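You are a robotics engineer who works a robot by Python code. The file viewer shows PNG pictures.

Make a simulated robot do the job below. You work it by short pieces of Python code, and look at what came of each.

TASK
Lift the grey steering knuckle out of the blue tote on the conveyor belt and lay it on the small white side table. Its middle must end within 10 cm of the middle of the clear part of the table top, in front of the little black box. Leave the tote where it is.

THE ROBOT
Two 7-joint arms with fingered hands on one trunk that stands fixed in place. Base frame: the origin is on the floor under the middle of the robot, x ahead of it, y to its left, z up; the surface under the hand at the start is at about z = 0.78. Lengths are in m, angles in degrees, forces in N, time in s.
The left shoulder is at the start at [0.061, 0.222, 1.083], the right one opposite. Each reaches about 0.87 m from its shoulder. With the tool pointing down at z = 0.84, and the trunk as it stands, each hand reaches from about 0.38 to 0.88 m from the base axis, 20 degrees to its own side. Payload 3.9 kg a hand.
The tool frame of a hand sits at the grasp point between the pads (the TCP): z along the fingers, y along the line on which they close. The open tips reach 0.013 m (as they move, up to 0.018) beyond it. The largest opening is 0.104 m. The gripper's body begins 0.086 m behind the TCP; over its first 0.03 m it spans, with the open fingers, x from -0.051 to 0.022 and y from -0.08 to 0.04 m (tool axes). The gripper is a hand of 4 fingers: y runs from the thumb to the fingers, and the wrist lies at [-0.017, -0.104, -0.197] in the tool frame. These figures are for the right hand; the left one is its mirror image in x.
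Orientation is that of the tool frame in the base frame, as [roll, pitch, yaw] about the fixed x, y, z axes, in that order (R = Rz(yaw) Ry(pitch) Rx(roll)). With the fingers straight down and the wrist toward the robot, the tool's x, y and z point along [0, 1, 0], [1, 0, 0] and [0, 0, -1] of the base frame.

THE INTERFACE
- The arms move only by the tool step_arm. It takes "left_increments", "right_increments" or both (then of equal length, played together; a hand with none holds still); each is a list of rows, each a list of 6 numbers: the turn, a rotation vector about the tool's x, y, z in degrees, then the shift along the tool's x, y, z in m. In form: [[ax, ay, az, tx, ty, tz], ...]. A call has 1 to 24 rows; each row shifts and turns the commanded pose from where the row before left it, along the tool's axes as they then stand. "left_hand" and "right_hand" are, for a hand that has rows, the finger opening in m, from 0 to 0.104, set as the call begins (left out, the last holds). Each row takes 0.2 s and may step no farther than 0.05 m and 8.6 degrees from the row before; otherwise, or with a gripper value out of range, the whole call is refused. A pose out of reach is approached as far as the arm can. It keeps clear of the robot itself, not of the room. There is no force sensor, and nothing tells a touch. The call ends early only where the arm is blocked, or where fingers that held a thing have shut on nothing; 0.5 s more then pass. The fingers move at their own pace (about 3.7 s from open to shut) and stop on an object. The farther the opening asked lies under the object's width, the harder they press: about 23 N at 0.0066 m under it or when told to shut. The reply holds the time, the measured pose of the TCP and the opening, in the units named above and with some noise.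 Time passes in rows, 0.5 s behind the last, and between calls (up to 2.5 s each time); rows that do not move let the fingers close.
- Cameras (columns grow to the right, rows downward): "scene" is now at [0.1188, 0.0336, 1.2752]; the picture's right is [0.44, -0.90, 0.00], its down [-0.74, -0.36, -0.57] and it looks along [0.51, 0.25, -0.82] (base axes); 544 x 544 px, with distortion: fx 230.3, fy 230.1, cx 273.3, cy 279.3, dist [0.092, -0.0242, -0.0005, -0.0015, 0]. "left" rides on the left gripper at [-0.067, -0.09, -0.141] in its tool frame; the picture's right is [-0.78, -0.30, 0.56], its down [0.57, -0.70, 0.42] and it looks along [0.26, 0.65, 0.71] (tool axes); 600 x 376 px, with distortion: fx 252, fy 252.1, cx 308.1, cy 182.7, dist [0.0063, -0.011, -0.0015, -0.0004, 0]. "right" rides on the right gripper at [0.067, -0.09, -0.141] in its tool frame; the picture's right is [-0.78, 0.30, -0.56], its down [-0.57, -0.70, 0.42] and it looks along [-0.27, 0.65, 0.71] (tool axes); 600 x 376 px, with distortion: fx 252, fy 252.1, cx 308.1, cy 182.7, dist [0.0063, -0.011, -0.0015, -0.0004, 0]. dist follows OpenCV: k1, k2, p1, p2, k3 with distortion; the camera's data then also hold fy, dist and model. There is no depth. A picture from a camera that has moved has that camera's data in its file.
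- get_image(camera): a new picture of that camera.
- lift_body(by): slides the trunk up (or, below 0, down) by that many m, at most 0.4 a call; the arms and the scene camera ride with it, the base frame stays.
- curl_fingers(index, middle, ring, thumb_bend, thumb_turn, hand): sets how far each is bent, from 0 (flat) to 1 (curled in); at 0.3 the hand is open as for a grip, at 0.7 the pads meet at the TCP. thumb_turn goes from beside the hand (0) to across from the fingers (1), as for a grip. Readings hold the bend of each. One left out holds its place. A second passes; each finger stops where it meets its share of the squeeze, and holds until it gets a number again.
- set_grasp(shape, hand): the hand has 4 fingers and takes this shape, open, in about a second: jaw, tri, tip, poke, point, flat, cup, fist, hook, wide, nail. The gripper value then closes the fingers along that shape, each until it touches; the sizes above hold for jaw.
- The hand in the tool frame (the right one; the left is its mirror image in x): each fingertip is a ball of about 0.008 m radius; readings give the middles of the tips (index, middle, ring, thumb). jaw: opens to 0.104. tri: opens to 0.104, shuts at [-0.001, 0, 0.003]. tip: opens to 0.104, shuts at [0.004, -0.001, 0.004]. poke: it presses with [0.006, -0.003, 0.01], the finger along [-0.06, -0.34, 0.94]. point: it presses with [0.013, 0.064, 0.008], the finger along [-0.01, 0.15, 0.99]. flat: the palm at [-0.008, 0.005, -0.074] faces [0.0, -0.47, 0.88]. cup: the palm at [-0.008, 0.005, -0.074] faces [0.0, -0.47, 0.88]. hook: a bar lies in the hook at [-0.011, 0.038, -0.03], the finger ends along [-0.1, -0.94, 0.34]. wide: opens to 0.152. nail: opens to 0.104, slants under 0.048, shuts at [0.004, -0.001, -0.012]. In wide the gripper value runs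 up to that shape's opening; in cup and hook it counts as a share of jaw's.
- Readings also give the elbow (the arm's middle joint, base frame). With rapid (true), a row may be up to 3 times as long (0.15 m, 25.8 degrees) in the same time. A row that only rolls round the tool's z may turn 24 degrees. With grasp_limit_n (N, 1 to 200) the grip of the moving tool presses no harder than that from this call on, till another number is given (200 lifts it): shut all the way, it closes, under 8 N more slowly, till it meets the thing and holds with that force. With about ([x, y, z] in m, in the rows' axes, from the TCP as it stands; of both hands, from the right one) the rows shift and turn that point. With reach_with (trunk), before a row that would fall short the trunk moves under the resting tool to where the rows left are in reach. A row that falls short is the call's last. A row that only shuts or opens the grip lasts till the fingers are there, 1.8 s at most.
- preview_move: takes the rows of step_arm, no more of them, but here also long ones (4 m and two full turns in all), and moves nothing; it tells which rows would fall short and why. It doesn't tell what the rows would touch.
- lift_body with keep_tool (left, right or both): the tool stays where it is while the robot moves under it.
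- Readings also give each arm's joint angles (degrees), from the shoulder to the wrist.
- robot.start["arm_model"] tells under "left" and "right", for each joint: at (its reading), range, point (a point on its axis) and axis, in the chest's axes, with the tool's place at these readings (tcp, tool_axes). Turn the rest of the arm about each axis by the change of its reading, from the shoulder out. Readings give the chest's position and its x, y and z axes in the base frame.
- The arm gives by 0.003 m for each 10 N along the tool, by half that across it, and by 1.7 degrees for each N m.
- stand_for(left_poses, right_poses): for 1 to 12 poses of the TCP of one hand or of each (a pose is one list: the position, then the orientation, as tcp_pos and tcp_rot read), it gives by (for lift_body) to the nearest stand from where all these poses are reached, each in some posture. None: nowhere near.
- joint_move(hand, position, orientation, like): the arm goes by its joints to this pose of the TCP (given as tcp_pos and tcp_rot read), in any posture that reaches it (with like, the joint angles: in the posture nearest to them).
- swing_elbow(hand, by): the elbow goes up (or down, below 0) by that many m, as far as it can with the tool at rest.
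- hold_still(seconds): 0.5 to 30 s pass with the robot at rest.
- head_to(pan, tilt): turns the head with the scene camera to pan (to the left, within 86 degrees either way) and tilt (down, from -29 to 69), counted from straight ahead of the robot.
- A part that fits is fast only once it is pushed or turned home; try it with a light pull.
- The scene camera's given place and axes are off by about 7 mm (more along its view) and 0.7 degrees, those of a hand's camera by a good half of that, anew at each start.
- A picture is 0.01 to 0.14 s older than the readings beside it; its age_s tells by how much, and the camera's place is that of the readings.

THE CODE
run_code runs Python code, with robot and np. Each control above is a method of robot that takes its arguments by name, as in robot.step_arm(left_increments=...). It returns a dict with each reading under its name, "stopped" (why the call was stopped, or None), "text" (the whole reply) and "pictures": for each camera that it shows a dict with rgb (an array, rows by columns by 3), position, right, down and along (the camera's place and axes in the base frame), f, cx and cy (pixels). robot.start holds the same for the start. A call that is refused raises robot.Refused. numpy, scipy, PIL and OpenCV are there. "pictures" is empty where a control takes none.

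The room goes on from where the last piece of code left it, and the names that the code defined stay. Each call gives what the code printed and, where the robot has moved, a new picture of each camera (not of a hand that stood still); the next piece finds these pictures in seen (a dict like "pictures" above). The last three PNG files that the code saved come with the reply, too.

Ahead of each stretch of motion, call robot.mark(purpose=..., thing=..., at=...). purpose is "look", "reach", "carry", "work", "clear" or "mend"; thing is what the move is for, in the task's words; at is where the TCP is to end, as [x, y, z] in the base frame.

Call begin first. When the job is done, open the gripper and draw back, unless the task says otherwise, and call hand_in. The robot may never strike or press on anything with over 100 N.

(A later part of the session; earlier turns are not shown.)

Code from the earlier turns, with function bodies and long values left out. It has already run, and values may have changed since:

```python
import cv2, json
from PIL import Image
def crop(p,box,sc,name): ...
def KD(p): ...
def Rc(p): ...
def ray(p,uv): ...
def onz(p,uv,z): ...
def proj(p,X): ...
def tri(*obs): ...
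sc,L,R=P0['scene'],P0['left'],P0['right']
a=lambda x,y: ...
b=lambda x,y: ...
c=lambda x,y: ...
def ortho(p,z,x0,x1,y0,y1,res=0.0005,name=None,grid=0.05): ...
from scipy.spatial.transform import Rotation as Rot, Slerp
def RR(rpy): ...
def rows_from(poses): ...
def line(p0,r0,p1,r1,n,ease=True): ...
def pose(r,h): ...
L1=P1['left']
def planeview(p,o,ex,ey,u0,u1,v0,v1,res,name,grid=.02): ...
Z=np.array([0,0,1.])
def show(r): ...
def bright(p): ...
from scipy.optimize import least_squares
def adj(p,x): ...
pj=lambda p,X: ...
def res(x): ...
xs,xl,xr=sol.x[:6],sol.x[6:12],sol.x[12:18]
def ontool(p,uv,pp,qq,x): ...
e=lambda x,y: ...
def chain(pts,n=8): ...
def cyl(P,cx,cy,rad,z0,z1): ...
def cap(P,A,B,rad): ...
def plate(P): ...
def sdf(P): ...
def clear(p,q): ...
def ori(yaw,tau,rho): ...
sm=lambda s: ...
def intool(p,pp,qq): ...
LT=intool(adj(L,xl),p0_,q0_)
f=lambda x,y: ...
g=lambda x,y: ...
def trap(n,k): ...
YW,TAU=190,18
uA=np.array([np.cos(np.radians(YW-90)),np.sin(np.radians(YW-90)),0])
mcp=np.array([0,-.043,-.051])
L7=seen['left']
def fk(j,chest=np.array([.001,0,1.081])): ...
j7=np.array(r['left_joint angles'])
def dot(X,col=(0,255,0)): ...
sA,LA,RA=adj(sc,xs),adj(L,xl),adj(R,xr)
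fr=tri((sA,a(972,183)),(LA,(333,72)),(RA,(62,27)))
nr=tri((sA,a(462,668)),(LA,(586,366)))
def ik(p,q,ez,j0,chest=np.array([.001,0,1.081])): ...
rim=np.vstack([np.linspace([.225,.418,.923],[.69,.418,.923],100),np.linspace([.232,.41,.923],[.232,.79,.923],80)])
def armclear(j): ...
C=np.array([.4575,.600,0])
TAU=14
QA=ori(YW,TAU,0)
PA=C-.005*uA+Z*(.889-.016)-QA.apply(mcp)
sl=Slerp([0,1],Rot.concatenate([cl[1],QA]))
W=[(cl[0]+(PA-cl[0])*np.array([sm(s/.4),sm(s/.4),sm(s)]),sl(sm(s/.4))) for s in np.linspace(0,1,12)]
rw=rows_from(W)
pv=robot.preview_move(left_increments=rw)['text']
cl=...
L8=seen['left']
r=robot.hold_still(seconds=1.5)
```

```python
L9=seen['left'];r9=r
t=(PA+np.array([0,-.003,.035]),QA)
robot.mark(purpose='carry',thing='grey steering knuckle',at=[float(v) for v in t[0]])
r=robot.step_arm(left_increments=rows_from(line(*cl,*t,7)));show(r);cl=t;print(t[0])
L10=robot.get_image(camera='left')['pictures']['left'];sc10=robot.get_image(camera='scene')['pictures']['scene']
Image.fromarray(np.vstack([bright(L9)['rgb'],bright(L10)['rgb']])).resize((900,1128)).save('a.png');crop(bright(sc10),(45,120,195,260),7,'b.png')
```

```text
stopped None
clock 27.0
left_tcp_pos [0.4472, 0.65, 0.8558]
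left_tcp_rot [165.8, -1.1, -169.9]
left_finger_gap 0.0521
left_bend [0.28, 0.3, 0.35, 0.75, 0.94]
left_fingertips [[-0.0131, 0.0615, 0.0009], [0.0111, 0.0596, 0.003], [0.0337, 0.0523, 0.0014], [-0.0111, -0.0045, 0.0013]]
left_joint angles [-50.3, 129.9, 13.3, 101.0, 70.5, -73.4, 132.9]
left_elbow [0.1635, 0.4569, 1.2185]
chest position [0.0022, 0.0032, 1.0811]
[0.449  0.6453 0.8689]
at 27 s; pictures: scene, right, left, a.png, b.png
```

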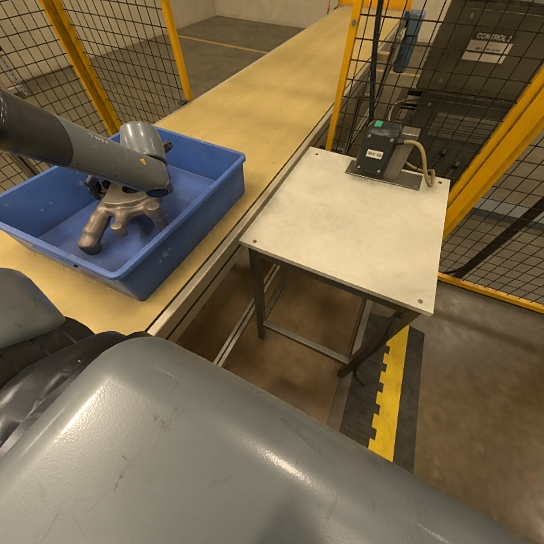

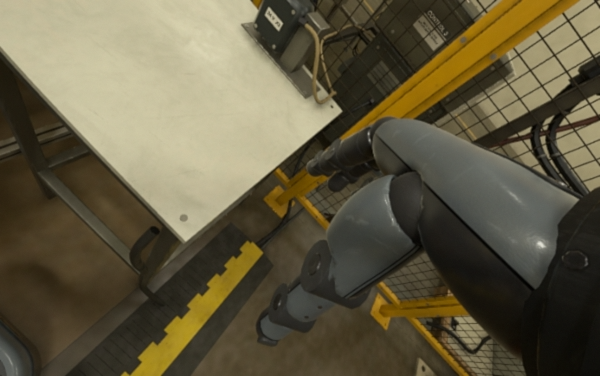

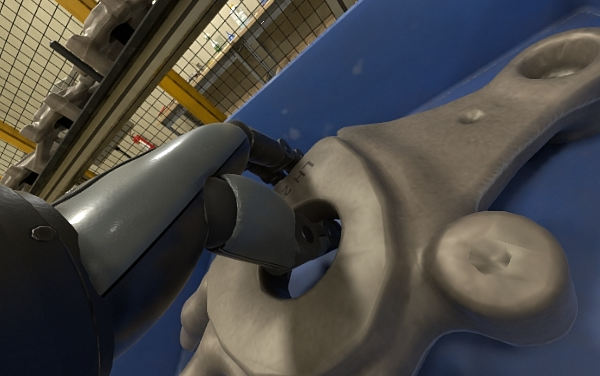

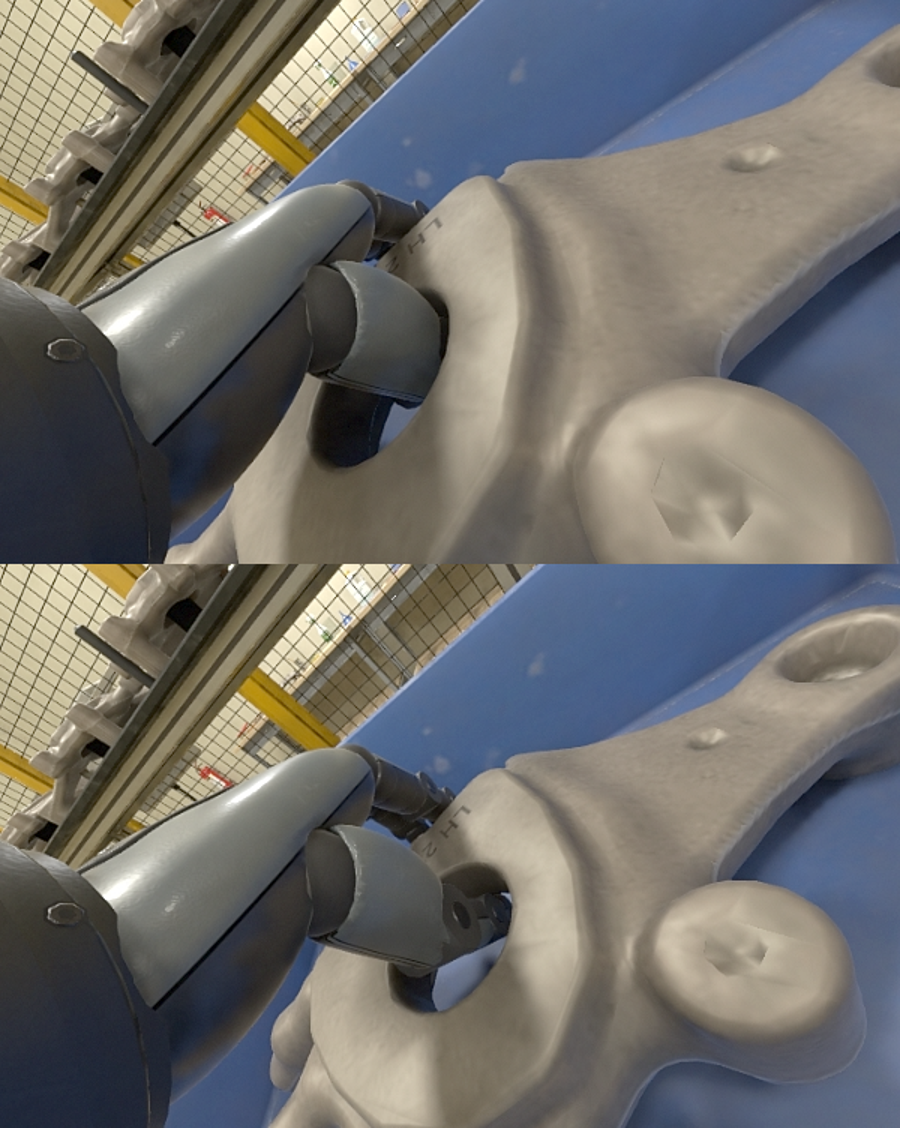

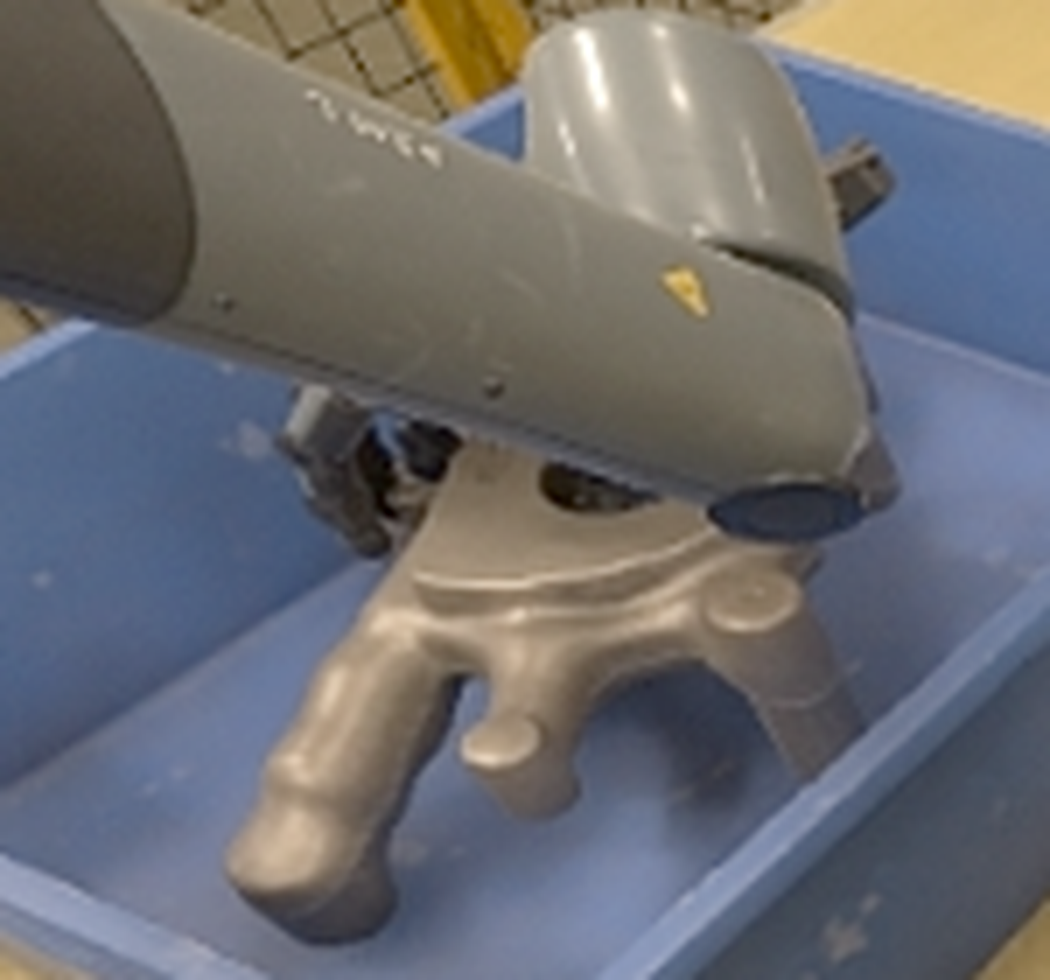

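```python
print(r['text'][-330:])
l=lambda p:adj(p,xl);s_=lambda p:adj(p,xs)
dim=tri((l(L7),(554,246)),(l(L8),(508.5,115.5)));print(dim)
eye=tri((s_(sc),a(681,238)),(l(L1),(281,321)));print(eye)
print('far boss in L8',proj(l(L8),[.5232,.552,.8878]))
F={'far':np.array([.5222,.552,.8878]),'dim':dim[0],'eye':eye[0],'leg':np.array([.4135,.5186,.8851]),'near':np.array([.3295,.5678,.8745]),'hole':np.array([.4572,.600,.889])}
feet={'leg':[.414,.519,.795],'eye':[.622,.648,.797],'neararm':[.29,.645,.795],'steer':[.484,.756,.80]}
def fit(obs,x0=np.zeros(6)):
    c0=F['hole']
    def f_(x): return np.concatenate([(proj(p,c0+x[:3]+Rot.from_rotvec(x[3:]).apply(F[n]-c0))[0]-uv)*np.linalg.norm(c0+x[:3]-p['position'])/250*1000 for n,p,uv in obs])
    o=least_squares(f_,x0);x=o.x;q=Rot.from_rotvec(x[3:])
    print('res mm',o.fun.round(1));print('hole',c0+x[:3],'rpy',q.as_euler('xyz',degrees=True).round(1),{k:(c0+x[:3]+q.apply(np.array(v)-c0)).round(3) for k,v in feet.items()});return x
x10=fit([('far',l(L10),(489.5,257.5)),('dim',l(L10),(471.5,116)),('eye',l(L10),(559,58)),('hole',l(L10),(303,243)),('leg',s_(sc10),(45+753/7-.43,120+597/7-.43)),('near',s_(sc10),(45+500/7-.43,120+742/7-.43))])
def overlay(p,x,name,r_):
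    im=cv2.resize(bright(p)['rgb'],None,fx=2,fy=2,interpolation=cv2.INTER_CUBIC);q=Rot.from_rotvec(x[3:]);th=np.linspace(0,6.28,40)
    for dz,col in((0,(0,255,0)),(-.024,(255,0,0))):
        for uv in proj(p,F['hole']+x[:3]+q.apply(np.c_[.0267*np.cos(th),.0267*np.sin(th),th*0+dz])):cv2.circle(im,(int(uv[0]*2+1),int(uv[1]*2+1)),1,col,-1)
    Image.fromarray(im).save(name)
    pp,qq=pose(r_,'left');print('tips rel. hole, part axes',q.inv().apply(pp+qq.apply(r_['left_fingertips'])-F['hole']-x[:3]))
r10=r;overlay(l(L10),x10,'a.png',r);crop(bright(L10),(190,110,390,320),5,'b.png')
```

```text
115.9, -72.2, 61.8, -167.3]
right_elbow: [0.0951, -0.4898, 1.1958]
left joints allow a turn about the tool's z of: [260.0, -40.0]
trunk travel left (down, up): [-0.534, 0.406]
chest position: [0.0022, 0.0032, 1.0811]
chest axes: [[1.0, 0.0003, -0.0031], [-0.0003, 1.0, -0.0042], [0.003, 0.0042, 1.0]]
head pan, tilt: [26.0, 55.4]
(array([0.5703, 0.6436, 0.8527]), [0.0005, 0.0005])
(array([0.626 , 0.6481, 0.8475]), [0.0015, 0.0015])
far boss in L8 [[486.7649 374.8112]]
res mm [ 1.2 -0.8  0.1  0.7 -0.1 -0.1 -1.4  0.1 -0.3  0.3 -0.3  0.6]
hole [0.4612 0.619  0.8876] rpy [-0.3  0.  10. ] {'leg': array([0.433, 0.531, 0.794]), 'eye': array([0.615, 0.694, 0.795]), 'neararm': array([0.289, 0.634, 0.793]), 'steer': array([0.46 , 0.777, 0.798])}
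tips rel. hole, part axes [[ 0.0049  0.0929 -0.0173]
 [-0.0193  0.0916 -0.0194]
 [-0.0419  0.0841 -0.0192]
 [ 0.0027  0.0291 -0.0342]]
at 27 s; pictures: a.png, b.png
```

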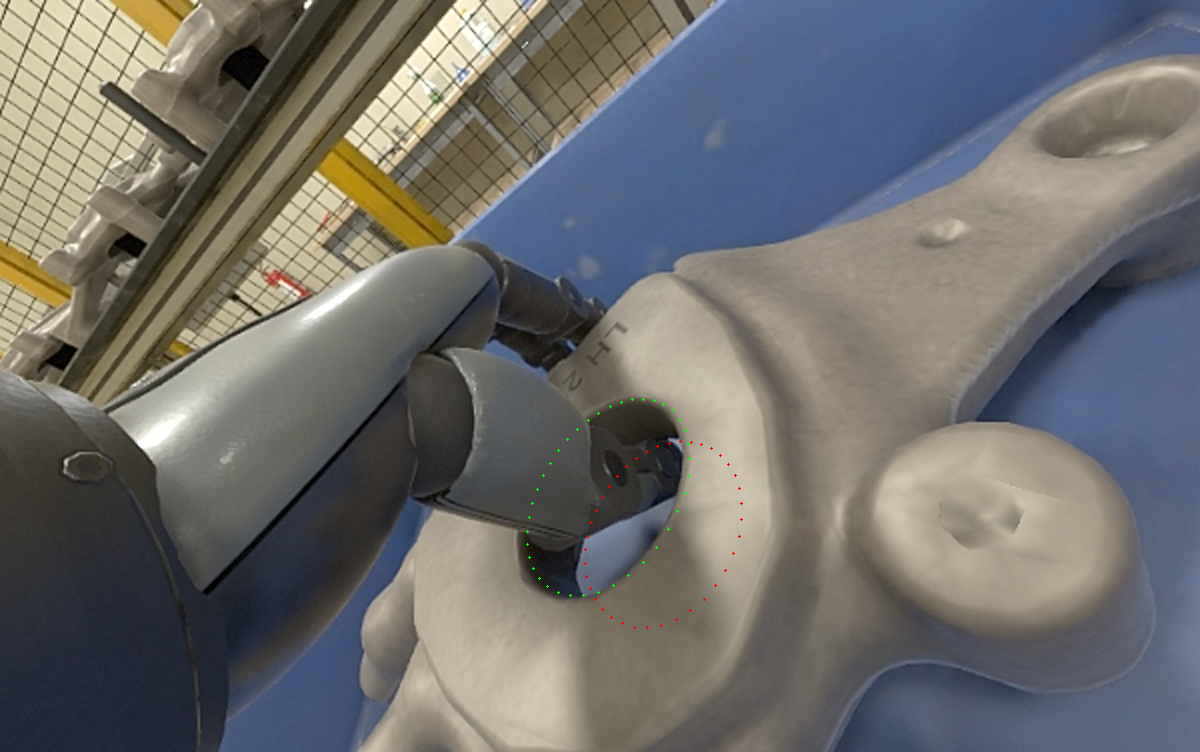

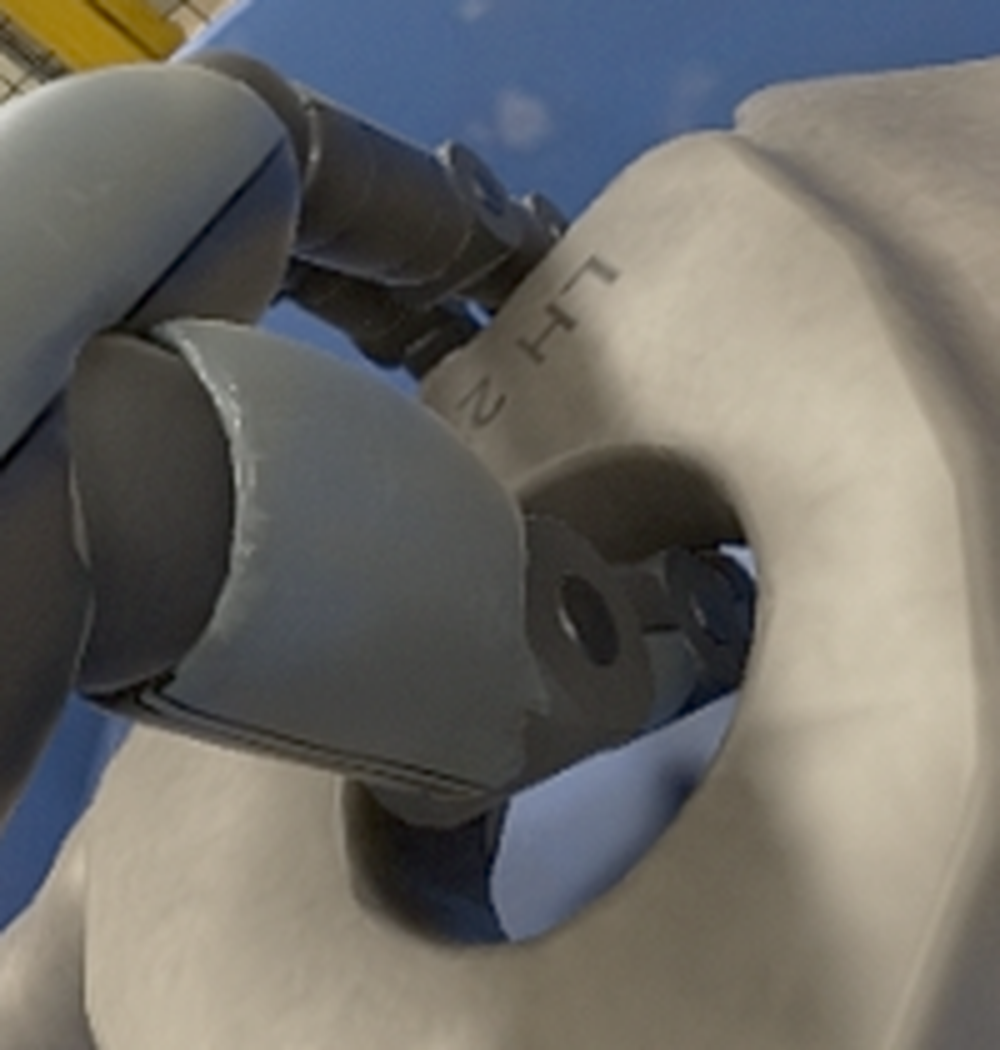

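```python
for x in (r9,r10): print(x['right_tcp_pos'],x['chest position'],x['chest axes'])
r=robot.hold_still(seconds=1.0);show(r);print(r['right_tcp_pos'],r['chest axes'])
```

```text
[0.4802, -0.2693, 1.0506] [0.0014, -0.0007, 1.0816] [[1.0, 0.0, -0.0007], [0.0, 1.0, 0.0003], [0.0007, -0.0003, 1.0]]
[0.4818, -0.2652, 1.051] [0.0022, 0.0032, 1.0811] [[1.0, 0.0003, -0.0031], [-0.0003, 1.0, -0.0042], [0.003, 0.0042, 1.0]]
stopped None
clock 28.0
left_tcp_pos [0.4478, 0.6487, 0.8549]
left_tcp_rot [165.8, -1.1, -169.9]
left_finger_gap 0.0518
left_bend [0.28, 0.3, 0.36, 0.75, 0.94]
left_fingertips [[-0.013, 0.0622, 0.0018], [0.0111, 0.0596, 0.003], [0.0337, 0.0523, 0.0014], [-0.0111, -0.0045, 0.0013]]
left_joint angles [-50.5, 130.1, 13.5, 100.9, 70.6, -73.4, 133.0]
left_elbow [0.1652, 0.4548, 1.2161]
chest position [0.0021, 0.0032, 1.0811]
[0.4817, -0.2653, 1.0511] [[1.0, -0.0001, -0.0029], [0.0, 1.0, -0.0042], [0.0029, 0.0042, 1.0]]
at 28 s; pictures: scene
```

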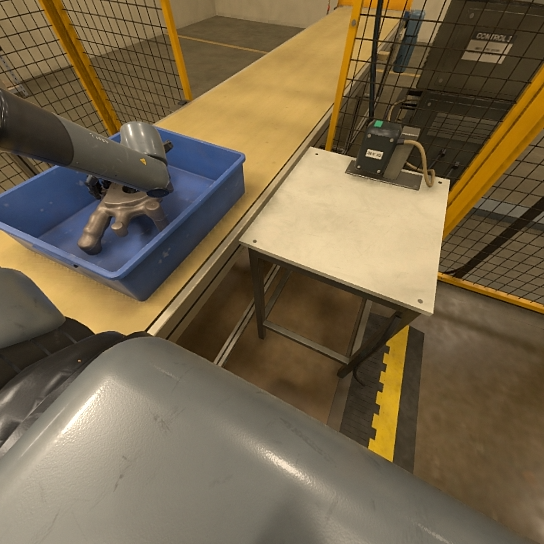

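```python
for n,uv,x in (('MCP',(190+590/5-.4,110+620/5-.4),-.018),('MCP',(190+590/5-.4,110+620/5-.4),-.021),('IP',(190+712/5-.4,110+605/5-.4),-.018),('IP',(190+712/5-.4,110+605/5-.4),-.020)):
    o,d=ray(LT,uv);print(n,o+d*(x-o[0])/d[0])
C=np.array([.4585,.6001,0]);C0=np.array([.4585,.6001,.889])
KP=(np.array([.4612,.619,.889]),Rot.from_euler('z',10,degrees=True))
def sdfK(P,KP):
    P=KP[1].inv().apply(P-KP[0])+C0
    return np.min([sdf(P),cyl(P,.4145,.5186,.017,.795,.885),cyl(P,.330,.568,.013,.835,.875),cap(P,(.33,.568,.858),(.385,.595,.862),.012),cap(P,(.375,.647,.86),(.30,.645,.835),.019),
      cap(P,(.488,.68,.858),(.485,.755,.82),.018),cap(P,(.52,.63,.855),(.62,.648,.83),.022),cap(P,(.43,.552,.862),(.50,.558,.862),.016),P[:,2]-.795],0)
Hb={'palm':np.vstack([chain([[x,-.045,-.116,.014],[x,.025,-.079,.012]]) for x in (-.01,.012,.033)]),
'flange':chain([[.017,-.070,-.152,.041],[.017,-.104,-.197,.047]]),'cam':np.array([[-.067,-.09,-.141,.018],[-.072,-.10,-.152,.022]])}
Hb['th']=chain([[0,-.024,-.093,.015],[0,-.028,-.070,.017],[0,-.032,-.047,.0145],[0,-.021,-.016,.0105],[0,-.009,.003,.0085]])
def clr(p,q,KP,HH=Hb): return {k:round(float((sdfK(p+q.apply(v[:,:3]),KP)-v[:,3]).min()),4) for k,v in HH.items()}
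print('now',clr(*pose(r,'left'),KP),armclear(np.array(r['left_joint angles'])))
m7=np.array([0,-.032,-.047]);jn=np.array(r['left_joint angles'])
for yw in (190,202):
  uu=np.array([np.cos(np.radians(yw-90)),np.sin(np.radians(yw-90)),0])
  for tau in (24,30,36,42):
    for h in (-.008,-.016,-.022):
        q=ori(yw,tau,0);best=max(((clr(KP[0]+uu*du+Z*h-q.apply(m7),q,KP,{'th':Hb['th']})['th'],du) for du in np.arange(-.012,.012,.002)))
        p=KP[0]+uu*best[1]+Z*h-q.apply(m7);j,_=ik(p,q,1.2,jn);ac=armclear(j)
        print(yw,tau,h,'du %.3f'%best[1],clr(p,q,KP),ac[0],ac[1],ac[2].round(3),'cap-part %.3f'%(sdfK(ac[2][None],KP)[0]),j.round(0))
```

```text
MCP [-0.018  -0.0288 -0.0488]
MCP [-0.021  -0.0327 -0.055 ]
IP [-0.018  -0.0162 -0.0164]
IP [-0.02   -0.0193 -0.022 ]
now {'palm': 0.0364, 'flange': 0.0576, 'cam': 0.0667, 'th': -0.0005} (np.float64(0.0362), np.float64(0.0377), array([0.4017, 0.4414, 0.972 ]))
190 24 -0.008 du -0.006 {'palm': 0.0324, 'flange': 0.0361, 'cam': 0.047, 'th': 0.0019} 0.0067 0.0078 [0.402 0.443 0.934] cap-part 0.091 [-65. 133.  23.  97.  63. -77. 140.]
190 24 -0.016 du -0.002 {'palm': 0.0244, 'flange': 0.0281, 'cam': 0.0381, 'th': 0.0031} 0.0072 0.0075 [0.4   0.447 0.927] cap-part 0.084 [-65. 135.  21.  96.  64. -75. 141.]
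190 24 -0.022 du 0.002 {'palm': 0.0184, 'flange': 0.0211, 'cam': 0.0309, 'th': 0.0043} 0.0099 0.0091 [0.398 0.452 0.922] cap-part 0.079 [-66. 136.  19.  95.  65. -73. 141.]
190 30 -0.008 du -0.008 {'palm': 0.0313, 'flange': 0.0281, 'cam': 0.044, 'th': -0.0012} 0.0 -0.0058 [0.399 0.438 0.922] cap-part 0.090 [-66. 136.  21.  97.  61. -81. 143.]
190 30 -0.016 du -0.002 {'palm': 0.0233, 'flange': 0.0199, 'cam': 0.034, 'th': 0.0007} 0.0019 -0.0026 [0.396 0.444 0.916] cap-part 0.083 [-67. 138.  19.  96.  62. -78. 144.]
190 30 -0.022 du 0.002 {'palm': 0.0173, 'flange': 0.0139, 'cam': 0.027, 'th': 0.0024} 0.0069 0.0005 [0.395 0.448 0.911] cap-part 0.078 [-67. 140.  17.  95.  63. -76. 145.]
190 36 -0.008 du -0.010 {'palm': 0.0266, 'flange': 0.0201, 'cam': 0.0423, 'th': -0.0046} 0.0 -0.0165 [0.396 0.433 0.91 ] cap-part 0.091 [-67. 140.  19.  97.  60. -83. 147.]
190 36 -0.016 du -0.002 {'palm': 0.0182, 'flange': 0.0112, 'cam': 0.0312, 'th': -0.0018} 0.0039 -0.0088 [0.393 0.441 0.904] cap-part 0.083 [-68. 143.  16.  96.  62. -80. 148.]
190 36 -0.022 du 0.002 {'palm': 0.0122, 'flange': 0.0051, 'cam': 0.0246, 'th': -0.0002} 0.0099 -0.005 [0.391 0.446 0.899] cap-part 0.079 [-68. 145.  14.  95.  63. -78. 150.]
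190 42 -0.008 du -0.010 {'palm': 0.0221, 'flange': 0.012, 'cam': 0.0402, 'th': -0.0078} 0.0 -0.0204 [0.393 0.432 0.898] cap-part 0.091 [-68. 145.  16.  96.  61. -85. 151.]
190 42 -0.016 du -0.004 {'palm': 0.013, 'flange': 0.0031, 'cam': 0.0316, 'th': -0.006} 0.0056 -0.0153 [0.39  0.438 0.893] cap-part 0.086 [-68. 149.  13.  95.  63. -82. 153.]
190 42 -0.022 du 0.002 {'palm': 0.0066, 'flange': -0.0037, 'cam': 0.0242, 'th': -0.0047} 0.0131 -0.0109 [0.388 0.444 0.889] cap-part 0.081 [-68. 152.   9.  94.  66. -78. 154.]
202 24 -0.008 du -0.006 {'palm': 0.0324, 'flange': 0.0369, 'cam': 0.0424, 'th': 0.0019} 0.0045 0.0061 [0.436 0.435 0.937] cap-part 0.095 [-68. 141.  23.  90.  78. -81. 142.]
202 24 -0.016 du -0.002 {'palm': 0.0244, 'flange': 0.028, 'cam': 0.0336, 'th': 0.0031} 0.0035 0.0046 [0.434 0.439 0.93 ] cap-part 0.088 [-68. 143.  21.  89.  79. -78. 143.]
202 24 -0.022 du 0.002 {'palm': 0.0184, 'flange': 0.021, 'cam': 0.0266, 'th': 0.0043} 0.0045 0.0055 [0.432 0.443 0.925] cap-part 0.082 [-68. 145.  19.  89.  81. -76. 143.]
202 30 -0.008 du -0.008 {'palm': 0.0313, 'flange': 0.0337, 'cam': 0.0375, 'th': -0.0012} 0.0 -0.0085 [0.436 0.429 0.924] cap-part 0.094 [-68. 145.  20.  90.  78. -83. 145.]
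202 30 -0.016 du -0.002 {'palm': 0.0233, 'flange': 0.0238, 'cam': 0.0277, 'th': 0.0007} 0.0 -0.0067 [0.433 0.435 0.917] cap-part 0.086 [-68. 148.  17.  89.  80. -79. 146.]
202 30 -0.022 du 0.002 {'palm': 0.0173, 'flange': 0.0166, 'cam': 0.0206, 'th': 0.0024} 0.0 -0.0043 [0.431 0.438 0.912] cap-part 0.080 [-68. 151.  14.  88.  83. -76. 146.]
202 36 -0.008 du -0.010 {'palm': 0.0267, 'flange': 0.0281, 'cam': 0.034, 'th': -0.0046} 0.0 -0.0205 [0.435 0.424 0.911] cap-part 0.094 [-69. 152.  16.  89.  80. -83. 148.]
202 36 -0.016 du -0.002 {'palm': 0.0182, 'flange': 0.019, 'cam': 0.023, 'th': -0.003} 0.0 -0.0144 [0.431 0.431 0.904] cap-part 0.085 [-69. 157.  10.  88.  85. -78. 149.]
202 36 -0.022 du 0.002 {'palm': 0.0122, 'flange': 0.013, 'cam': 0.0162, 'th': -0.0005} 0.0026 -0.0131 [0.429 0.435 0.899] cap-part 0.081 [-69. 163.   3.  88.  91. -71. 149.]
202 42 -0.008 du -0.010 {'palm': 0.0224, 'flange': 0.0222, 'cam': 0.0306, 'th': -0.0078} 0.0 -0.0276 [0.433 0.421 0.898] cap-part 0.094 [-68. 165.   4.  88.  90. -77. 151.]
202 42 -0.016 du -0.004 {'palm': 0.0131, 'flange': 0.0136, 'cam': 0.0218, 'th': -0.0068} 0.0013 -0.0242 [0.43  0.427 0.892] cap-part 0.088 [-70. 164.   4.  88.  89. -77. 151.]
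202 42 -0.022 du 0.000 {'palm': 0.0066, 'flange': 0.0077, 'cam': 0.0161, 'th': -0.0052} 0.0074 -0.0221 [0.428 0.43  0.887] cap-part 0.084 [-71. 164.   5.  87.  89. -76. 151.]
at 28 s; pictures: none, as the robot has not moved
```

```python
Hb['th']=chain([[0,-.024,-.093,.015],[-.003,-.0265,-.070,.017],[-.0055,-.029,-.048,.0145],[-.009,-.0165,-.017,.0105],[-.011,-.0045,.0013,.0085]])
print('now',clr(*pose(r,'left'),KP))
Hb['ix']=chain([[-.012,.031,-.077,.0095],[-.015,.097,-.023,.008]]);Hb['md']=chain([[.011,.034,-.077,.0095],[.011,.104,-.018,.008]]);Hb['rg']=chain([[.033,.03,-.078,.0095],[.039,.097,-.023,.008]])
Hb['th95']=chain([[0,-.024,-.093,.015],[-.005,-.025,-.070,.017],[-.010,-.026,-.047,.0145],[-.015,-.004,-.023,.0105],[-.017,.016,-.014,.0085]])
rim=np.vstack([np.linspace([.225,.414,.92],[.69,.414,.92],150),np.linspace([.230,.41,.92],[.230,.79,.92],80)])
m9=np.array([-.009,-.027,-.047])
for yw in (200,210,220):
  uu=np.array([np.cos(np.radians(yw-90)),np.sin(np.radians(yw-90)),0])
  for tau,rho in ((10,0),(14,0),(14,6),(18,0)):
        q=ori(yw,tau,rho);p=KP[0]-.004*uu-Z*.019-q.apply(m9);j,_=ik(p,q,1.222,jn);ac=armclear(j)
        print(yw,tau,rho,p,clr(p,q,KP),ac[0],ac[1],j.round(0),robot.preview_move(left_increments=rows_from([cl,(p,q)]))['text'].split('\n')[0])
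```

```text
now {'palm': 0.0364, 'flange': 0.0576, 'cam': 0.0667, 'th': -0.0007}
200 10 0 [0.4422 0.6448 0.8284] {'palm': 0.0095, 'flange': 0.0371, 'cam': 0.0463, 'th': 0.0005, 'ix': 0.0001, 'md': 0.0029, 'rg': 0.0062, 'th95': -0.0002} 0.0323 0.0338 [-57. 141.  12.  94.  88. -66. 138.] every row is in reach
200 14 0 [0.4413 0.6475 0.8309] {'palm': 0.0126, 'flange': 0.0339, 'cam': 0.0417, 'th': -0.0008, 'ix': 0.0056, 'md': 0.0071, 'rg': 0.0089, 'th95': -0.0036} 0.0226 0.0242 [-59. 143.  11.  94.  86. -67. 140.] every row is in reach
200 14 6 [0.4371 0.6458 0.8321] {'palm': 0.0123, 'flange': 0.0353, 'cam': 0.0358, 'th': 0.0003, 'ix': 0.005, 'md': 0.0083, 'rg': 0.0121, 'th95': -0.0037} 0.025 0.0265 [-60. 149.  10.  90.  96. -67. 132.] every row is in reach
200 18 0 [0.4404 0.6499 0.8336] {'palm': 0.0155, 'flange': 0.0309, 'cam': 0.0375, 'th': -0.0022, 'ix': 0.0097, 'md': 0.0119, 'rg': 0.0118, 'th95': -0.0067} 0.0133 0.0148 [-60. 146.  10.  94.  86. -69. 143.] every row is in reach
210 10 0 [0.438  0.6411 0.8284] {'palm': 0.0095, 'flange': 0.037, 'cam': 0.0459, 'th': 0.0005, 'ix': -0.0009, 'md': 0.0051, 'rg': 0.0024, 'th95': -0.0013} 0.0324 0.0335 [-61. 149.  10.  88. 103. -67. 139.] every row is in reach
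210 14 0 [0.4366 0.6436 0.8309] {'palm': 0.0126, 'flange': 0.034, 'cam': 0.0408, 'th': -0.0008, 'ix': 0.0039, 'md': 0.0074, 'rg': 0.0059, 'th95': -0.0049} 0.0221 0.0233 [-61. 154.   7.  88. 105. -66. 140.] every row is in reach
210 14 6 [0.4328 0.6412 0.8321] {'palm': 0.0123, 'flange': 0.0359, 'cam': 0.0356, 'th': 0.0003, 'ix': 0.0036, 'md': 0.0089, 'rg': 0.01, 'th95': -0.0042} 0.0268 0.0271 [-64. 160.   4.  83. 115. -66. 131.] every row is in reach
210 18 0 [0.4353 0.6459 0.8336] {'palm': 0.0155, 'flange': 0.0312, 'cam': 0.0358, 'th': -0.0022, 'ix': 0.0093, 'md': 0.0108, 'rg': 0.0101, 'th95': -0.0082} 0.0118 0.0131 [-63. 161.   3.  87. 109. -64. 141.] every row is in reach
220 10 0 [0.4345 0.6368 0.8284] {'palm': 0.0095, 'flange': 0.0374, 'cam': 0.0469, 'th': 0.0005, 'ix': 0.0023, 'md': 0.0017, 'rg': -0.0012, 'th95': -0.0011} 0.0356 0.0352 [-64. 159.   5.  81. 121. -67. 138.] every row is in reach
220 14 0 [0.4327 0.6389 0.8309] {'palm': 0.0126, 'flange': 0.0345, 'cam': 0.0418, 'th': -0.0008, 'ix': 0.0056, 'md': 0.0052, 'rg': 0.0034, 'th95': -0.0045} 0.0258 0.0257 [-66. 160.   6.  80. 118. -70. 139.] left hand would fall short: row 1 (row 1: joint 1, 2 at its end (1 is at the shoulder); short by 0.004 m and 3.0 degrees; another posture of the arm reaches the last pose; with reach_with the robot looks for a place from which the rows are in reach)
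220 14 6 [0.4294 0.636  0.8321] {'palm': 0.0123, 'flange': 0.0359, 'cam': 0.0381, 'th': 0.0003, 'ix': 0.0054, 'md': 0.0071, 'rg': 0.0064, 'th95': -0.0035} 0.0338 0.0326 [-68. 160.   9.  76. 121. -74. 132.] left hand would fall short: row 1 (row 1: joint 1, 2 at its end (1 is at the shoulder); short by 0.009 m and 6.0 degrees; another posture of the arm reaches the last pose; with reach_with the robot looks for a place from which the rows are in reach)
220 18 0 [0.431  0.6409 0.8336] {'palm': 0.0155, 'flange': 0.0318, 'cam': 0.0368, 'th': -0.0022, 'ix': 0.0097, 'md': 0.0097, 'rg': 0.007, 'th95': -0.0078} 0.0162 0.0164 [-67. 161.   7.  80. 116. -72. 141.] left hand would fall short: row 1 (row 1: joint 1, 2 at its end (1 is at the shoulder); short by 0.007 m and 5.0 degrees; another posture of the arm reaches the last pose; with reach_with the robot looks for a place from which the rows are in reach)
at 28 s; pictures: scene
```

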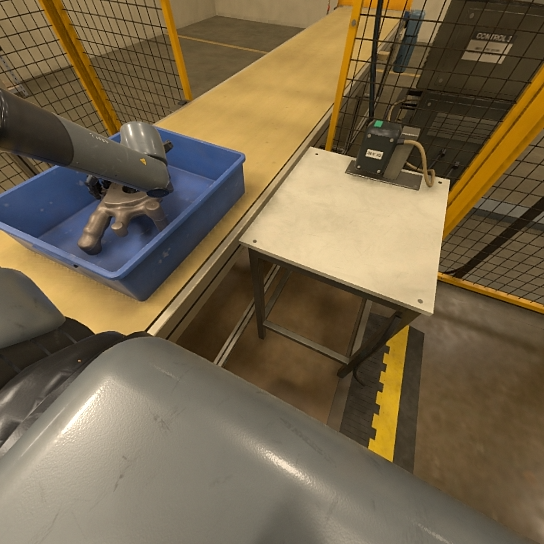

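```python
Hb['th9']=chain([[0,-.024,-.093,.015],[-.0045,-.0255,-.070,.017],[-.009,-.027,-.047,.0145],[-.0135,-.007,-.021,.0105],[-.016,.012,-.010,.0085]]);Hb.pop('th95')
for yw,tau,rho in ((205,12,12),(210,12,12),(210,12,8),(214,12,10),(205,12,16)):
    uu=np.array([np.cos(np.radians(yw-90)),np.sin(np.radians(yw-90)),0])
    q=ori(yw,tau,rho);p=KP[0]-.005*uu-Z*.020-q.apply(m9)
    W=[cl,(p,q),(p+[0,-.005,.04],q),(p+[0,-.04,.21],ori(yw-10,tau+10,rho)),(np.array([.62,.40,1.05]),ori(165,tau+10,rho)),(np.array([.74,.11,1.0]),ori(135,tau+10,rho)),(np.array([.74,.11,.815]),ori(135,tau,rho))]
    print(yw,tau,rho,p,clr(p,q,KP),robot.preview_move(left_increments=rows_from(W))['text'].split('\n')[0])
    for ez in (1.2,1.22,1.24,1.26):
        j,_=ik(p,q,ez,jn);print('   ',ez,j.round(0),armclear(j)[:2])
```

```text
205 12 12 [0.4319 0.6394 0.8315] {'palm': 0.0091, 'flange': 0.0374, 'cam': 0.0313, 'th': 0.0006, 'ix': 0.0002, 'md': 0.008, 'rg': 0.0114, 'th9': 0.0016} left hand would fall short: row 4, 5, 6 (row 4: joint 1, 2 at its end (1 is at the shoulder); short by 0.059 m and 6.0 degrees; another posture of the arm reaches the last pose; with reach_with the robot looks for a place from which the rows are in reach)
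    1.2 [-69. 147.  21.  81. 101. -77. 125.] (np.float64(0.0335), np.float64(0.0341))
    1.22 [-65. 159.   5.  81. 117. -67. 121.] (np.float64(0.0328), np.float64(0.0326))
    1.24 [-64. 159.   4.  82. 116. -66. 122.] (np.float64(0.033), np.float64(0.033))
    1.26 [-63. 159.   4.  83. 116. -65. 122.] (np.float64(0.0332), np.float64(0.0333))
210 12 12 [0.4302 0.6368 0.8315] {'palm': 0.0091, 'flange': 0.0374, 'cam': 0.0322, 'th': 0.0006, 'ix': 0.0002, 'md': 0.0072, 'rg': 0.0106, 'th9': 0.0016} left hand would fall short: row 1, 4, 5, 6 (row 1: joint 1, 2 at its end (1 is at the shoulder); short by 0.006 m and 3.0 degrees; another posture of the arm reaches the last pose; with reach_with the robot looks for a place from which the rows are in reach)
    1.2 [-69. 154.  14.  77. 113. -75. 124.] (np.float64(0.0364), np.float64(0.0359))
    1.22 [-67. 159.   7.  77. 120. -71. 122.] (np.float64(0.0362), np.float64(0.0353))
    1.24 [-66. 159.   6.  79. 120. -70. 123.] (np.float64(0.0362), np.float64(0.0355))
    1.26 [-65. 159.   6.  80. 119. -69. 123.] (np.float64(0.0363), np.float64(0.0358))
210 12 8 [0.4327 0.6384 0.8303] {'palm': 0.0096, 'flange': 0.037, 'cam': 0.0354, 'th': 0.0002, 'ix': 0.0004, 'md': 0.0064, 'rg': 0.008, 'th9': 0.0015} left hand would fall short: row 4, 5, 6 (row 4: joint 1, 2 at its end (1 is at the shoulder); short by 0.042 m and 5.0 degrees; another posture of the arm reaches the last pose; with reach_with the robot looks for a place from which the rows are in reach)
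    1.2 [-69. 147.  21.  81. 102. -78. 131.] (np.float64(0.0334), np.float64(0.0339))
    1.22 [-65. 159.   5.  81. 118. -67. 127.] (np.float64(0.0326), np.float64(0.0323))
    1.24 [-64. 159.   5.  82. 118. -67. 127.] (np.float64(0.0327), np.float64(0.0327))
    1.26 [-63. 159.   4.  83. 117. -66. 128.] (np.float64(0.0329), np.float64(0.0331))
214 12 10 [0.4302 0.6355 0.8309] {'palm': 0.0094, 'flange': 0.0372, 'cam': 0.0349, 'th': 0.0004, 'ix': 0.0006, 'md': 0.0061, 'rg': 0.0084, 'th9': 0.0016} left hand would fall short: row 1, 4, 5, 6 (row 1: joint 1, 2 at its end (1 is at the shoulder); short by 0.007 m and 5.0 degrees; another posture of the arm reaches the last pose; with reach_with the robot looks for a place from which the rows are in reach)
    1.2 [-69. 159.   9.  75. 121. -73. 125.] (np.float64(0.0376), np.float64(0.0362))
    1.22 [-67. 159.   8.  76. 121. -72. 125.] (np.float64(0.0375), np.float64(0.0363))
    1.24 [-66. 159.   7.  77. 121. -71. 126.] (np.float64(0.0374), np.float64(0.0365))
    1.26 [-65. 159.   6.  79. 121. -71. 126.] (np.float64(0.0374), np.float64(0.0367))
205 12 16 [0.4294 0.6382 0.8328] {'palm': 0.0085, 'flange': 0.0374, 'cam': 0.0279, 'th': 0.0006, 'ix': -0.0001, 'md': 0.0087, 'rg': 0.0137, 'th9': 0.0014} left hand would fall short: row 1, 4, 5, 6 (row 1: joint 1, 2 at its end (1 is at the shoulder); short by 0.006 m and 3.0 degrees; another posture of the arm reaches the last pose; with reach_with the robot looks for a place from which the rows are in reach)
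    1.2 [-69. 155.  13.  77. 112. -75. 118.] (np.float64(0.0356), np.float64(0.0352))
    1.22 [-67. 159.   7.  77. 118. -70. 117.] (np.float64(0.0354), np.float64(0.0346))
    1.24 [-66. 159.   6.  79. 118. -70. 117.] (np.float64(0.0354), np.float64(0.0349))
    1.26 [-65. 159.   6.  80. 118. -69. 118.] (np.float64(0.0355), np.float64(0.0351))
at 28 s; pictures: scene
```

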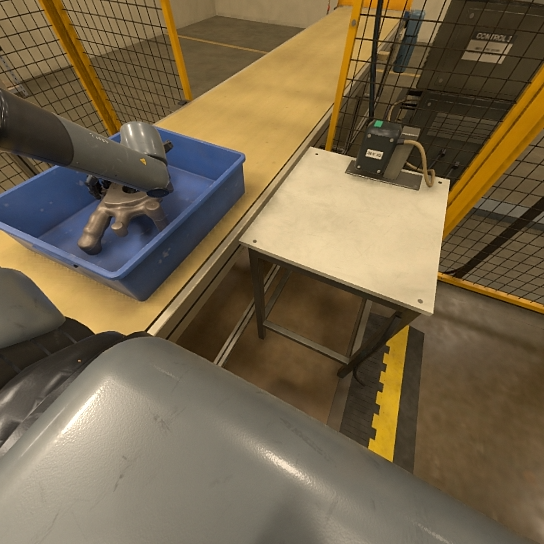

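```python
yw,tau,rho=208,12,8
uu=np.array([np.cos(np.radians(yw-90)),np.sin(np.radians(yw-90)),0])
QB=ori(yw,tau,rho);PB=KP[0]-.005*uu-Z*.020-QB.apply(m9);print(PB,clr(PB,QB,KP))
hT=QB.inv().apply(KP[0]-PB);print('bore in tool',hT)
def atH(h,y,t=tau,ro=rho): q=ori(y,t,ro);return (np.array(h)-q.apply(hT),q)
base=[cl,(PB,QB),atH([.46,.61,.93],208),atH([.455,.59,1.07],200)]
for name,mid in {'a':[atH([.46,.52,1.08],160),atH([.58,.32,1.07],125)],'b':[atH([.45,.56,1.08],150),atH([.56,.34,1.07],115)],'c':[atH([.50,.48,1.08],165),atH([.60,.30,1.07],130)],'d':[atH([.43,.52,1.08],165),atH([.54,.32,1.07],130)]}.items():
    for ye in (100,120):
        W=base+mid+[atH([.70,.08,1.0],ye),atH([.70,.075,.87],ye)]
        print(name,ye,robot.preview_move(left_increments=rows_from(W))['text'].split('\n')[0])
```

```text
[0.4334 0.6393 0.8303] {'palm': 0.0096, 'flange': 0.0369, 'cam': 0.0352, 'th': 0.0002, 'ix': -0.0001, 'md': 0.0067, 'rg': 0.0084, 'th9': 0.0015}
bore in tool [-0.0063 -0.018  -0.0653]
a 100 left hand would fall short: row 6, 7 (row 6: joint 1, 2 at its end (1 is at the shoulder); short by 0.182 m and 15.0 degrees; another posture of the arm reaches the last pose; with reach_with the robot looks for a place from which the rows are in reach)
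a 120 left hand would fall short: row 6, 7 (row 6: joint 1, 2 at its end (1 is at the shoulder); short by 0.191 m and 3.0 degrees; another posture of the arm reaches the last pose; with reach_with the robot looks for a place from which the rows are in reach)
b 100 every row is in reach
b 120 every row is in reach
c 100 left hand would fall short: row 6, 7 (row 6: joint 1, 2 at its end (1 is at the shoulder); short by 0.202 m and 22.0 degrees; another posture of the arm reaches the last pose; with reach_with the robot looks for a place from which the rows are in reach)
c 120 left hand would fall short: row 6, 7 (row 6: joint 1, 2 at its end (1 is at the shoulder); short by 0.205 m and 8.0 degrees; another posture of the arm reaches the last pose; with reach_with the robot looks for a place from which the rows are in reach)
d 100 left hand would fall short: row 6, 7 (row 6: joint 1, 2 at its end (1 is at the shoulder); short by 0.176 m and 17.0 degrees; another posture of the arm reaches the last pose; with reach_with the robot looks for a place from which the rows are in reach)
d 120 left hand would fall short: row 6, 7 (row 6: joint 1, 2 at its end (1 is at the shoulder); short by 0.188 m and 6.0 degrees; another posture of the arm reaches the last pose; with reach_with the robot looks for a place from which the rows are in reach)
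at 28 s; pictures: scene
```

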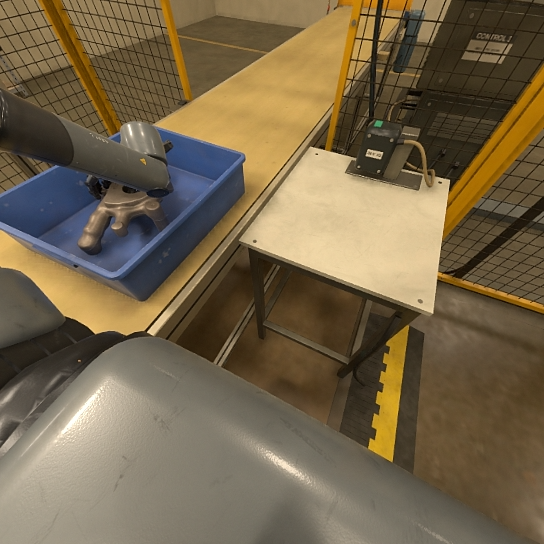

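```python
robot.mark(purpose='mend',thing='grey steering knuckle',at=[float(v) for v in PB])
t=(np.array([.4485,.648,.850]),QA)
r=robot.step_arm(left_increments=rows_from(line(*cl,*t,4)));show(r);cl=t
r=robot.curl_fingers(index=0,middle=0,ring=0.02,thumb_bend=.76,hand='left');show(r)
```

```text
stopped None
clock 29.2
left_tcp_pos [0.4471, 0.6478, 0.852]
left_tcp_rot [164.7, -0.5, -170.2]
left_finger_gap 0.0509
left_bend [0.27, 0.29, 0.34, 0.76, 0.94]
left_fingertips [[-0.0133, 0.0639, 0.001], [0.0108, 0.0615, 0.0011], [0.0337, 0.0543, -0.0007], [-0.0123, -0.0022, 0.0007]]
left_joint angles [-53.1, 131.7, 13.9, 100.2, 70.2, -72.0, 134.7]
left_elbow [0.1731, 0.452, 1.2171]
chest position [-0.0007, -0.0002, 1.0797]
stopped None
clock 30.5
left_tcp_pos [0.4477, 0.6444, 0.8494]
left_tcp_rot [166.1, -0.3, -170.2]
left_finger_gap 0.0648
left_bend [0.12, 0.07, 0.07, 0.76, 0.94]
left_fingertips [[-0.0148, 0.0807, -0.0105], [0.0109, 0.0968, -0.014], [0.0385, 0.0901, -0.0173], [-0.0131, 0.0019, -0.0019]]
left_joint angles [-53.1, 131.3, 14.2, 100.3, 70.9, -71.2, 134.5]
left_elbow [0.1715, 0.4552, 1.2144]
chest position [-0.0, -0.001, 1.0811]
at 30 s; pictures: scene, right, left
```

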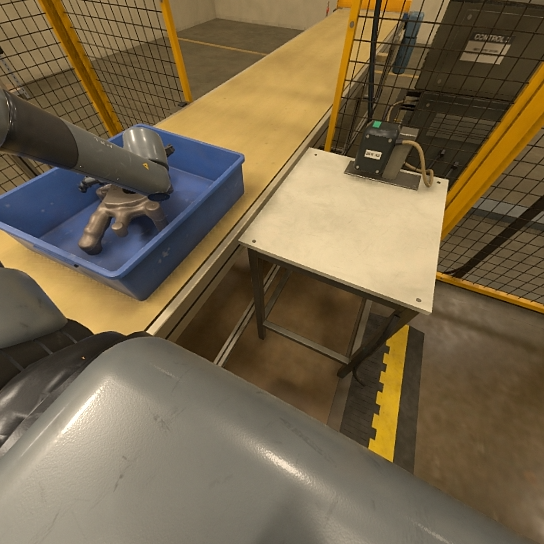

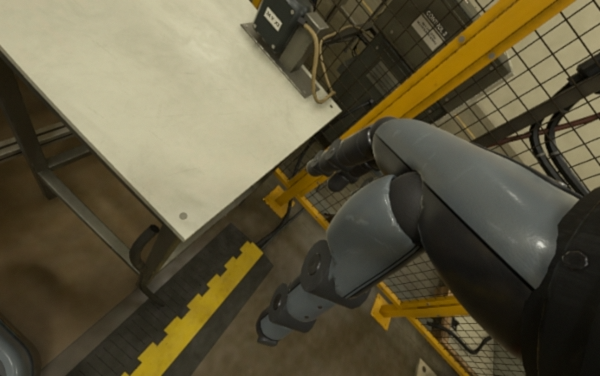

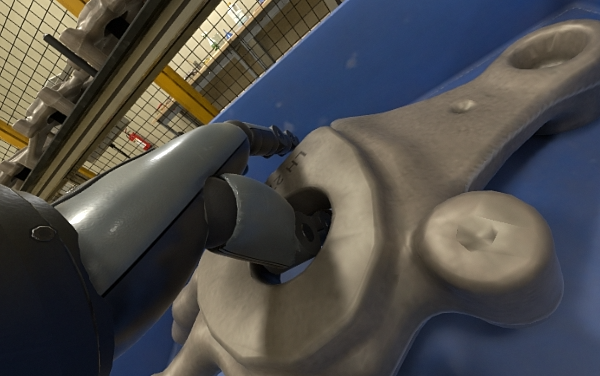

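```python
L11=seen['left'];sc11=seen['scene']
def track(pa,uv,pb,guess=None,w=14,sr=30):
    A=cv2.cvtColor(pa['rgb'],cv2.COLOR_RGB2GRAY).astype(np.float32);B=cv2.cvtColor(pb['rgb'],cv2.COLOR_RGB2GRAY).astype(np.float32)
    g_=uv if guess is None else guess
    T_=cv2.getRectSubPix(A,(2*w+1,2*w+1),tuple(map(float,uv)));S_=cv2.getRectSubPix(B,(2*(w+sr)+1,)*2,tuple(map(float,g_)))
    m=cv2.matchTemplate(cv2.resize(S_,None,fx=4,fy=4,interpolation=cv2.INTER_CUBIC),cv2.resize(T_,None,fx=4,fy=4,interpolation=cv2.INTER_CUBIC),cv2.TM_CCOEFF_NORMED)
    _,v,_,k=cv2.minMaxLoc(m);return (g_[0]+k[0]/4-sr,g_[1]+k[1]/4-sr)
obs=[('far',l(L11),track(L10,(489.5,257.5),L11,(476,235),sr=8)),('dim',l(L11),track(L10,(471.5,116),L11,(463,105),sr=8)),('eye',l(L11),track(L10,(559,58),L11,(548,47),w=28,sr=8)),
('leg',s_(sc11),track(sc10,(152.1,204.9),sc11,w=7,sr=4)),('near',s_(sc11),track(sc10,(116,225.6),sc11,w=7,sr=4))]
x11=fit(obs);overlay(l(L11),x11,'a.png',r)
```

```text
res mm [ 0.4 -0.1 -0.   0.7 -0.2 -0.6  0.1 -0.3 -0.5  0.5]
hole [0.4623 0.618  0.8882] rpy [-0.2 -0.1 10. ] {'leg': array([0.434, 0.53 , 0.794]), 'eye': array([0.616, 0.694, 0.796]), 'neararm': array([0.29 , 0.633, 0.794]), 'steer': array([0.462, 0.776, 0.799])}
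tips rel. hole, part axes [[ 0.0054  0.1044 -0.0089]
 [-0.0201  0.1192 -0.0014]
 [-0.0478  0.112   0.0003]
 [ 0.0033  0.03   -0.0365]]
at 30 s; pictures: a.png
```

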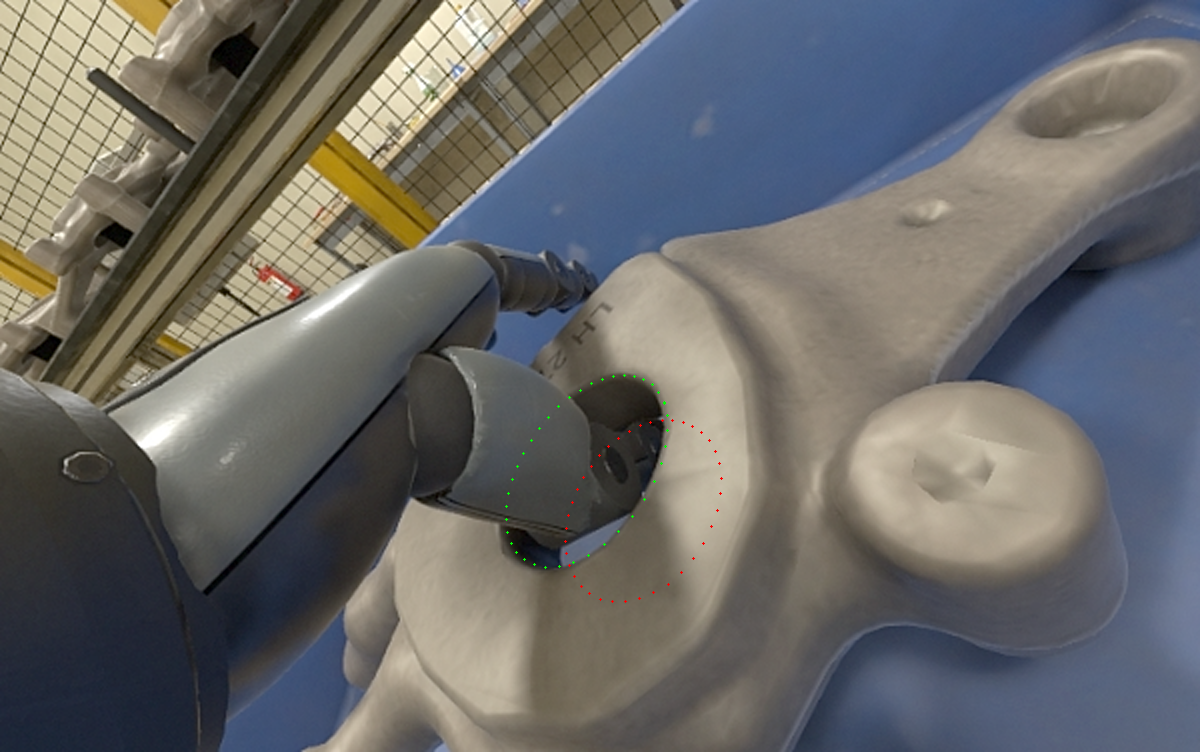

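```python
KP=(np.array([.462,.618,.8885]),KP[1]);yw,tau,rho=208,13,8
QB=ori(yw,tau,rho);PB=KP[0]-.0045*uu-Z*.0185-QB.apply(m9)
W=line(*cl,PB,QB,8)
for w in W[::2]:print(clr(*w,KP))
rw=rows_from(W);pv=robot.preview_move(left_increments=rw)['text'];print(pv,PB,QB.as_euler('xyz',degrees=True))
if pv.startswith('every'):
    robot.mark(purpose='mend',thing='grey steering knuckle',at=[float(v) for v in PB])
    r=robot.step_arm(left_increments=rw);show(r);cl=W[-1];print(armclear(np.array(r['left_joint angles'])),clr(*pose(r,'left'),KP))
```

```text
{'palm': 0.0322, 'flange': 0.0534, 'cam': 0.064, 'th': 0.0019, 'ix': 0.0211, 'md': 0.0222, 'rg': 0.0273, 'th9': -0.0112}
{'palm': 0.0293, 'flange': 0.0515, 'cam': 0.0597, 'th': 0.0027, 'ix': 0.0186, 'md': 0.0193, 'rg': 0.0249, 'th9': -0.0094}
{'palm': 0.0222, 'flange': 0.0459, 'cam': 0.0494, 'th': 0.0013, 'ix': 0.0127, 'md': 0.0149, 'rg': 0.0191, 'th9': -0.0026}
{'palm': 0.015, 'flange': 0.0402, 'cam': 0.0394, 'th': 0.0007, 'ix': 0.0042, 'md': 0.0113, 'rg': 0.0133, 'th9': 0.0007}
{'palm': 0.0119, 'flange': 0.0375, 'cam': 0.0354, 'th': 0.0007, 'ix': 0.002, 'md': 0.009, 'rg': 0.011, 'th9': 0.0019}
every row is in reach
left fingertips at the last pose, as now bent (base frame): [[0.411, 0.715, 0.858], [0.382, 0.716, 0.869], [0.363, 0.696, 0.875], [0.442, 0.647, 0.833]] [0.4337 0.6394 0.832 ] [ 166.9157   -7.931  -151.089 ]
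stopped None
clock 32.7
left_tcp_pos [0.4316, 0.6388, 0.8317]
left_tcp_rot [167.1, -8.1, -151.2]
left_finger_gap 0.083
left_bend [0.0, 0.0, 0.03, 0.78, 0.94]
left_fingertips [[-0.0176, 0.0955, -0.0237], [0.0113, 0.1063, -0.0202], [0.0375, 0.0945, -0.0204], [-0.0118, 0.0013, -0.0009]]
left_joint angles [-66.8, 146.3, 19.8, 83.5, 99.7, -77.1, 131.1]
left_elbow [0.2364, 0.4129, 1.2072]
chest position [-0.0006, -0.0002, 1.0818]
(np.float64(0.0294), np.float64(0.0303), array([0.4691, 0.4394, 0.9554])) {'palm': 0.0116, 'flange': 0.0375, 'cam': 0.0348, 'th': 0.0004, 'ix': 0.0022, 'md': 0.0091, 'rg': 0.0109, 'th9': 0.0019}
at 33 s; pictures: scene, left
```

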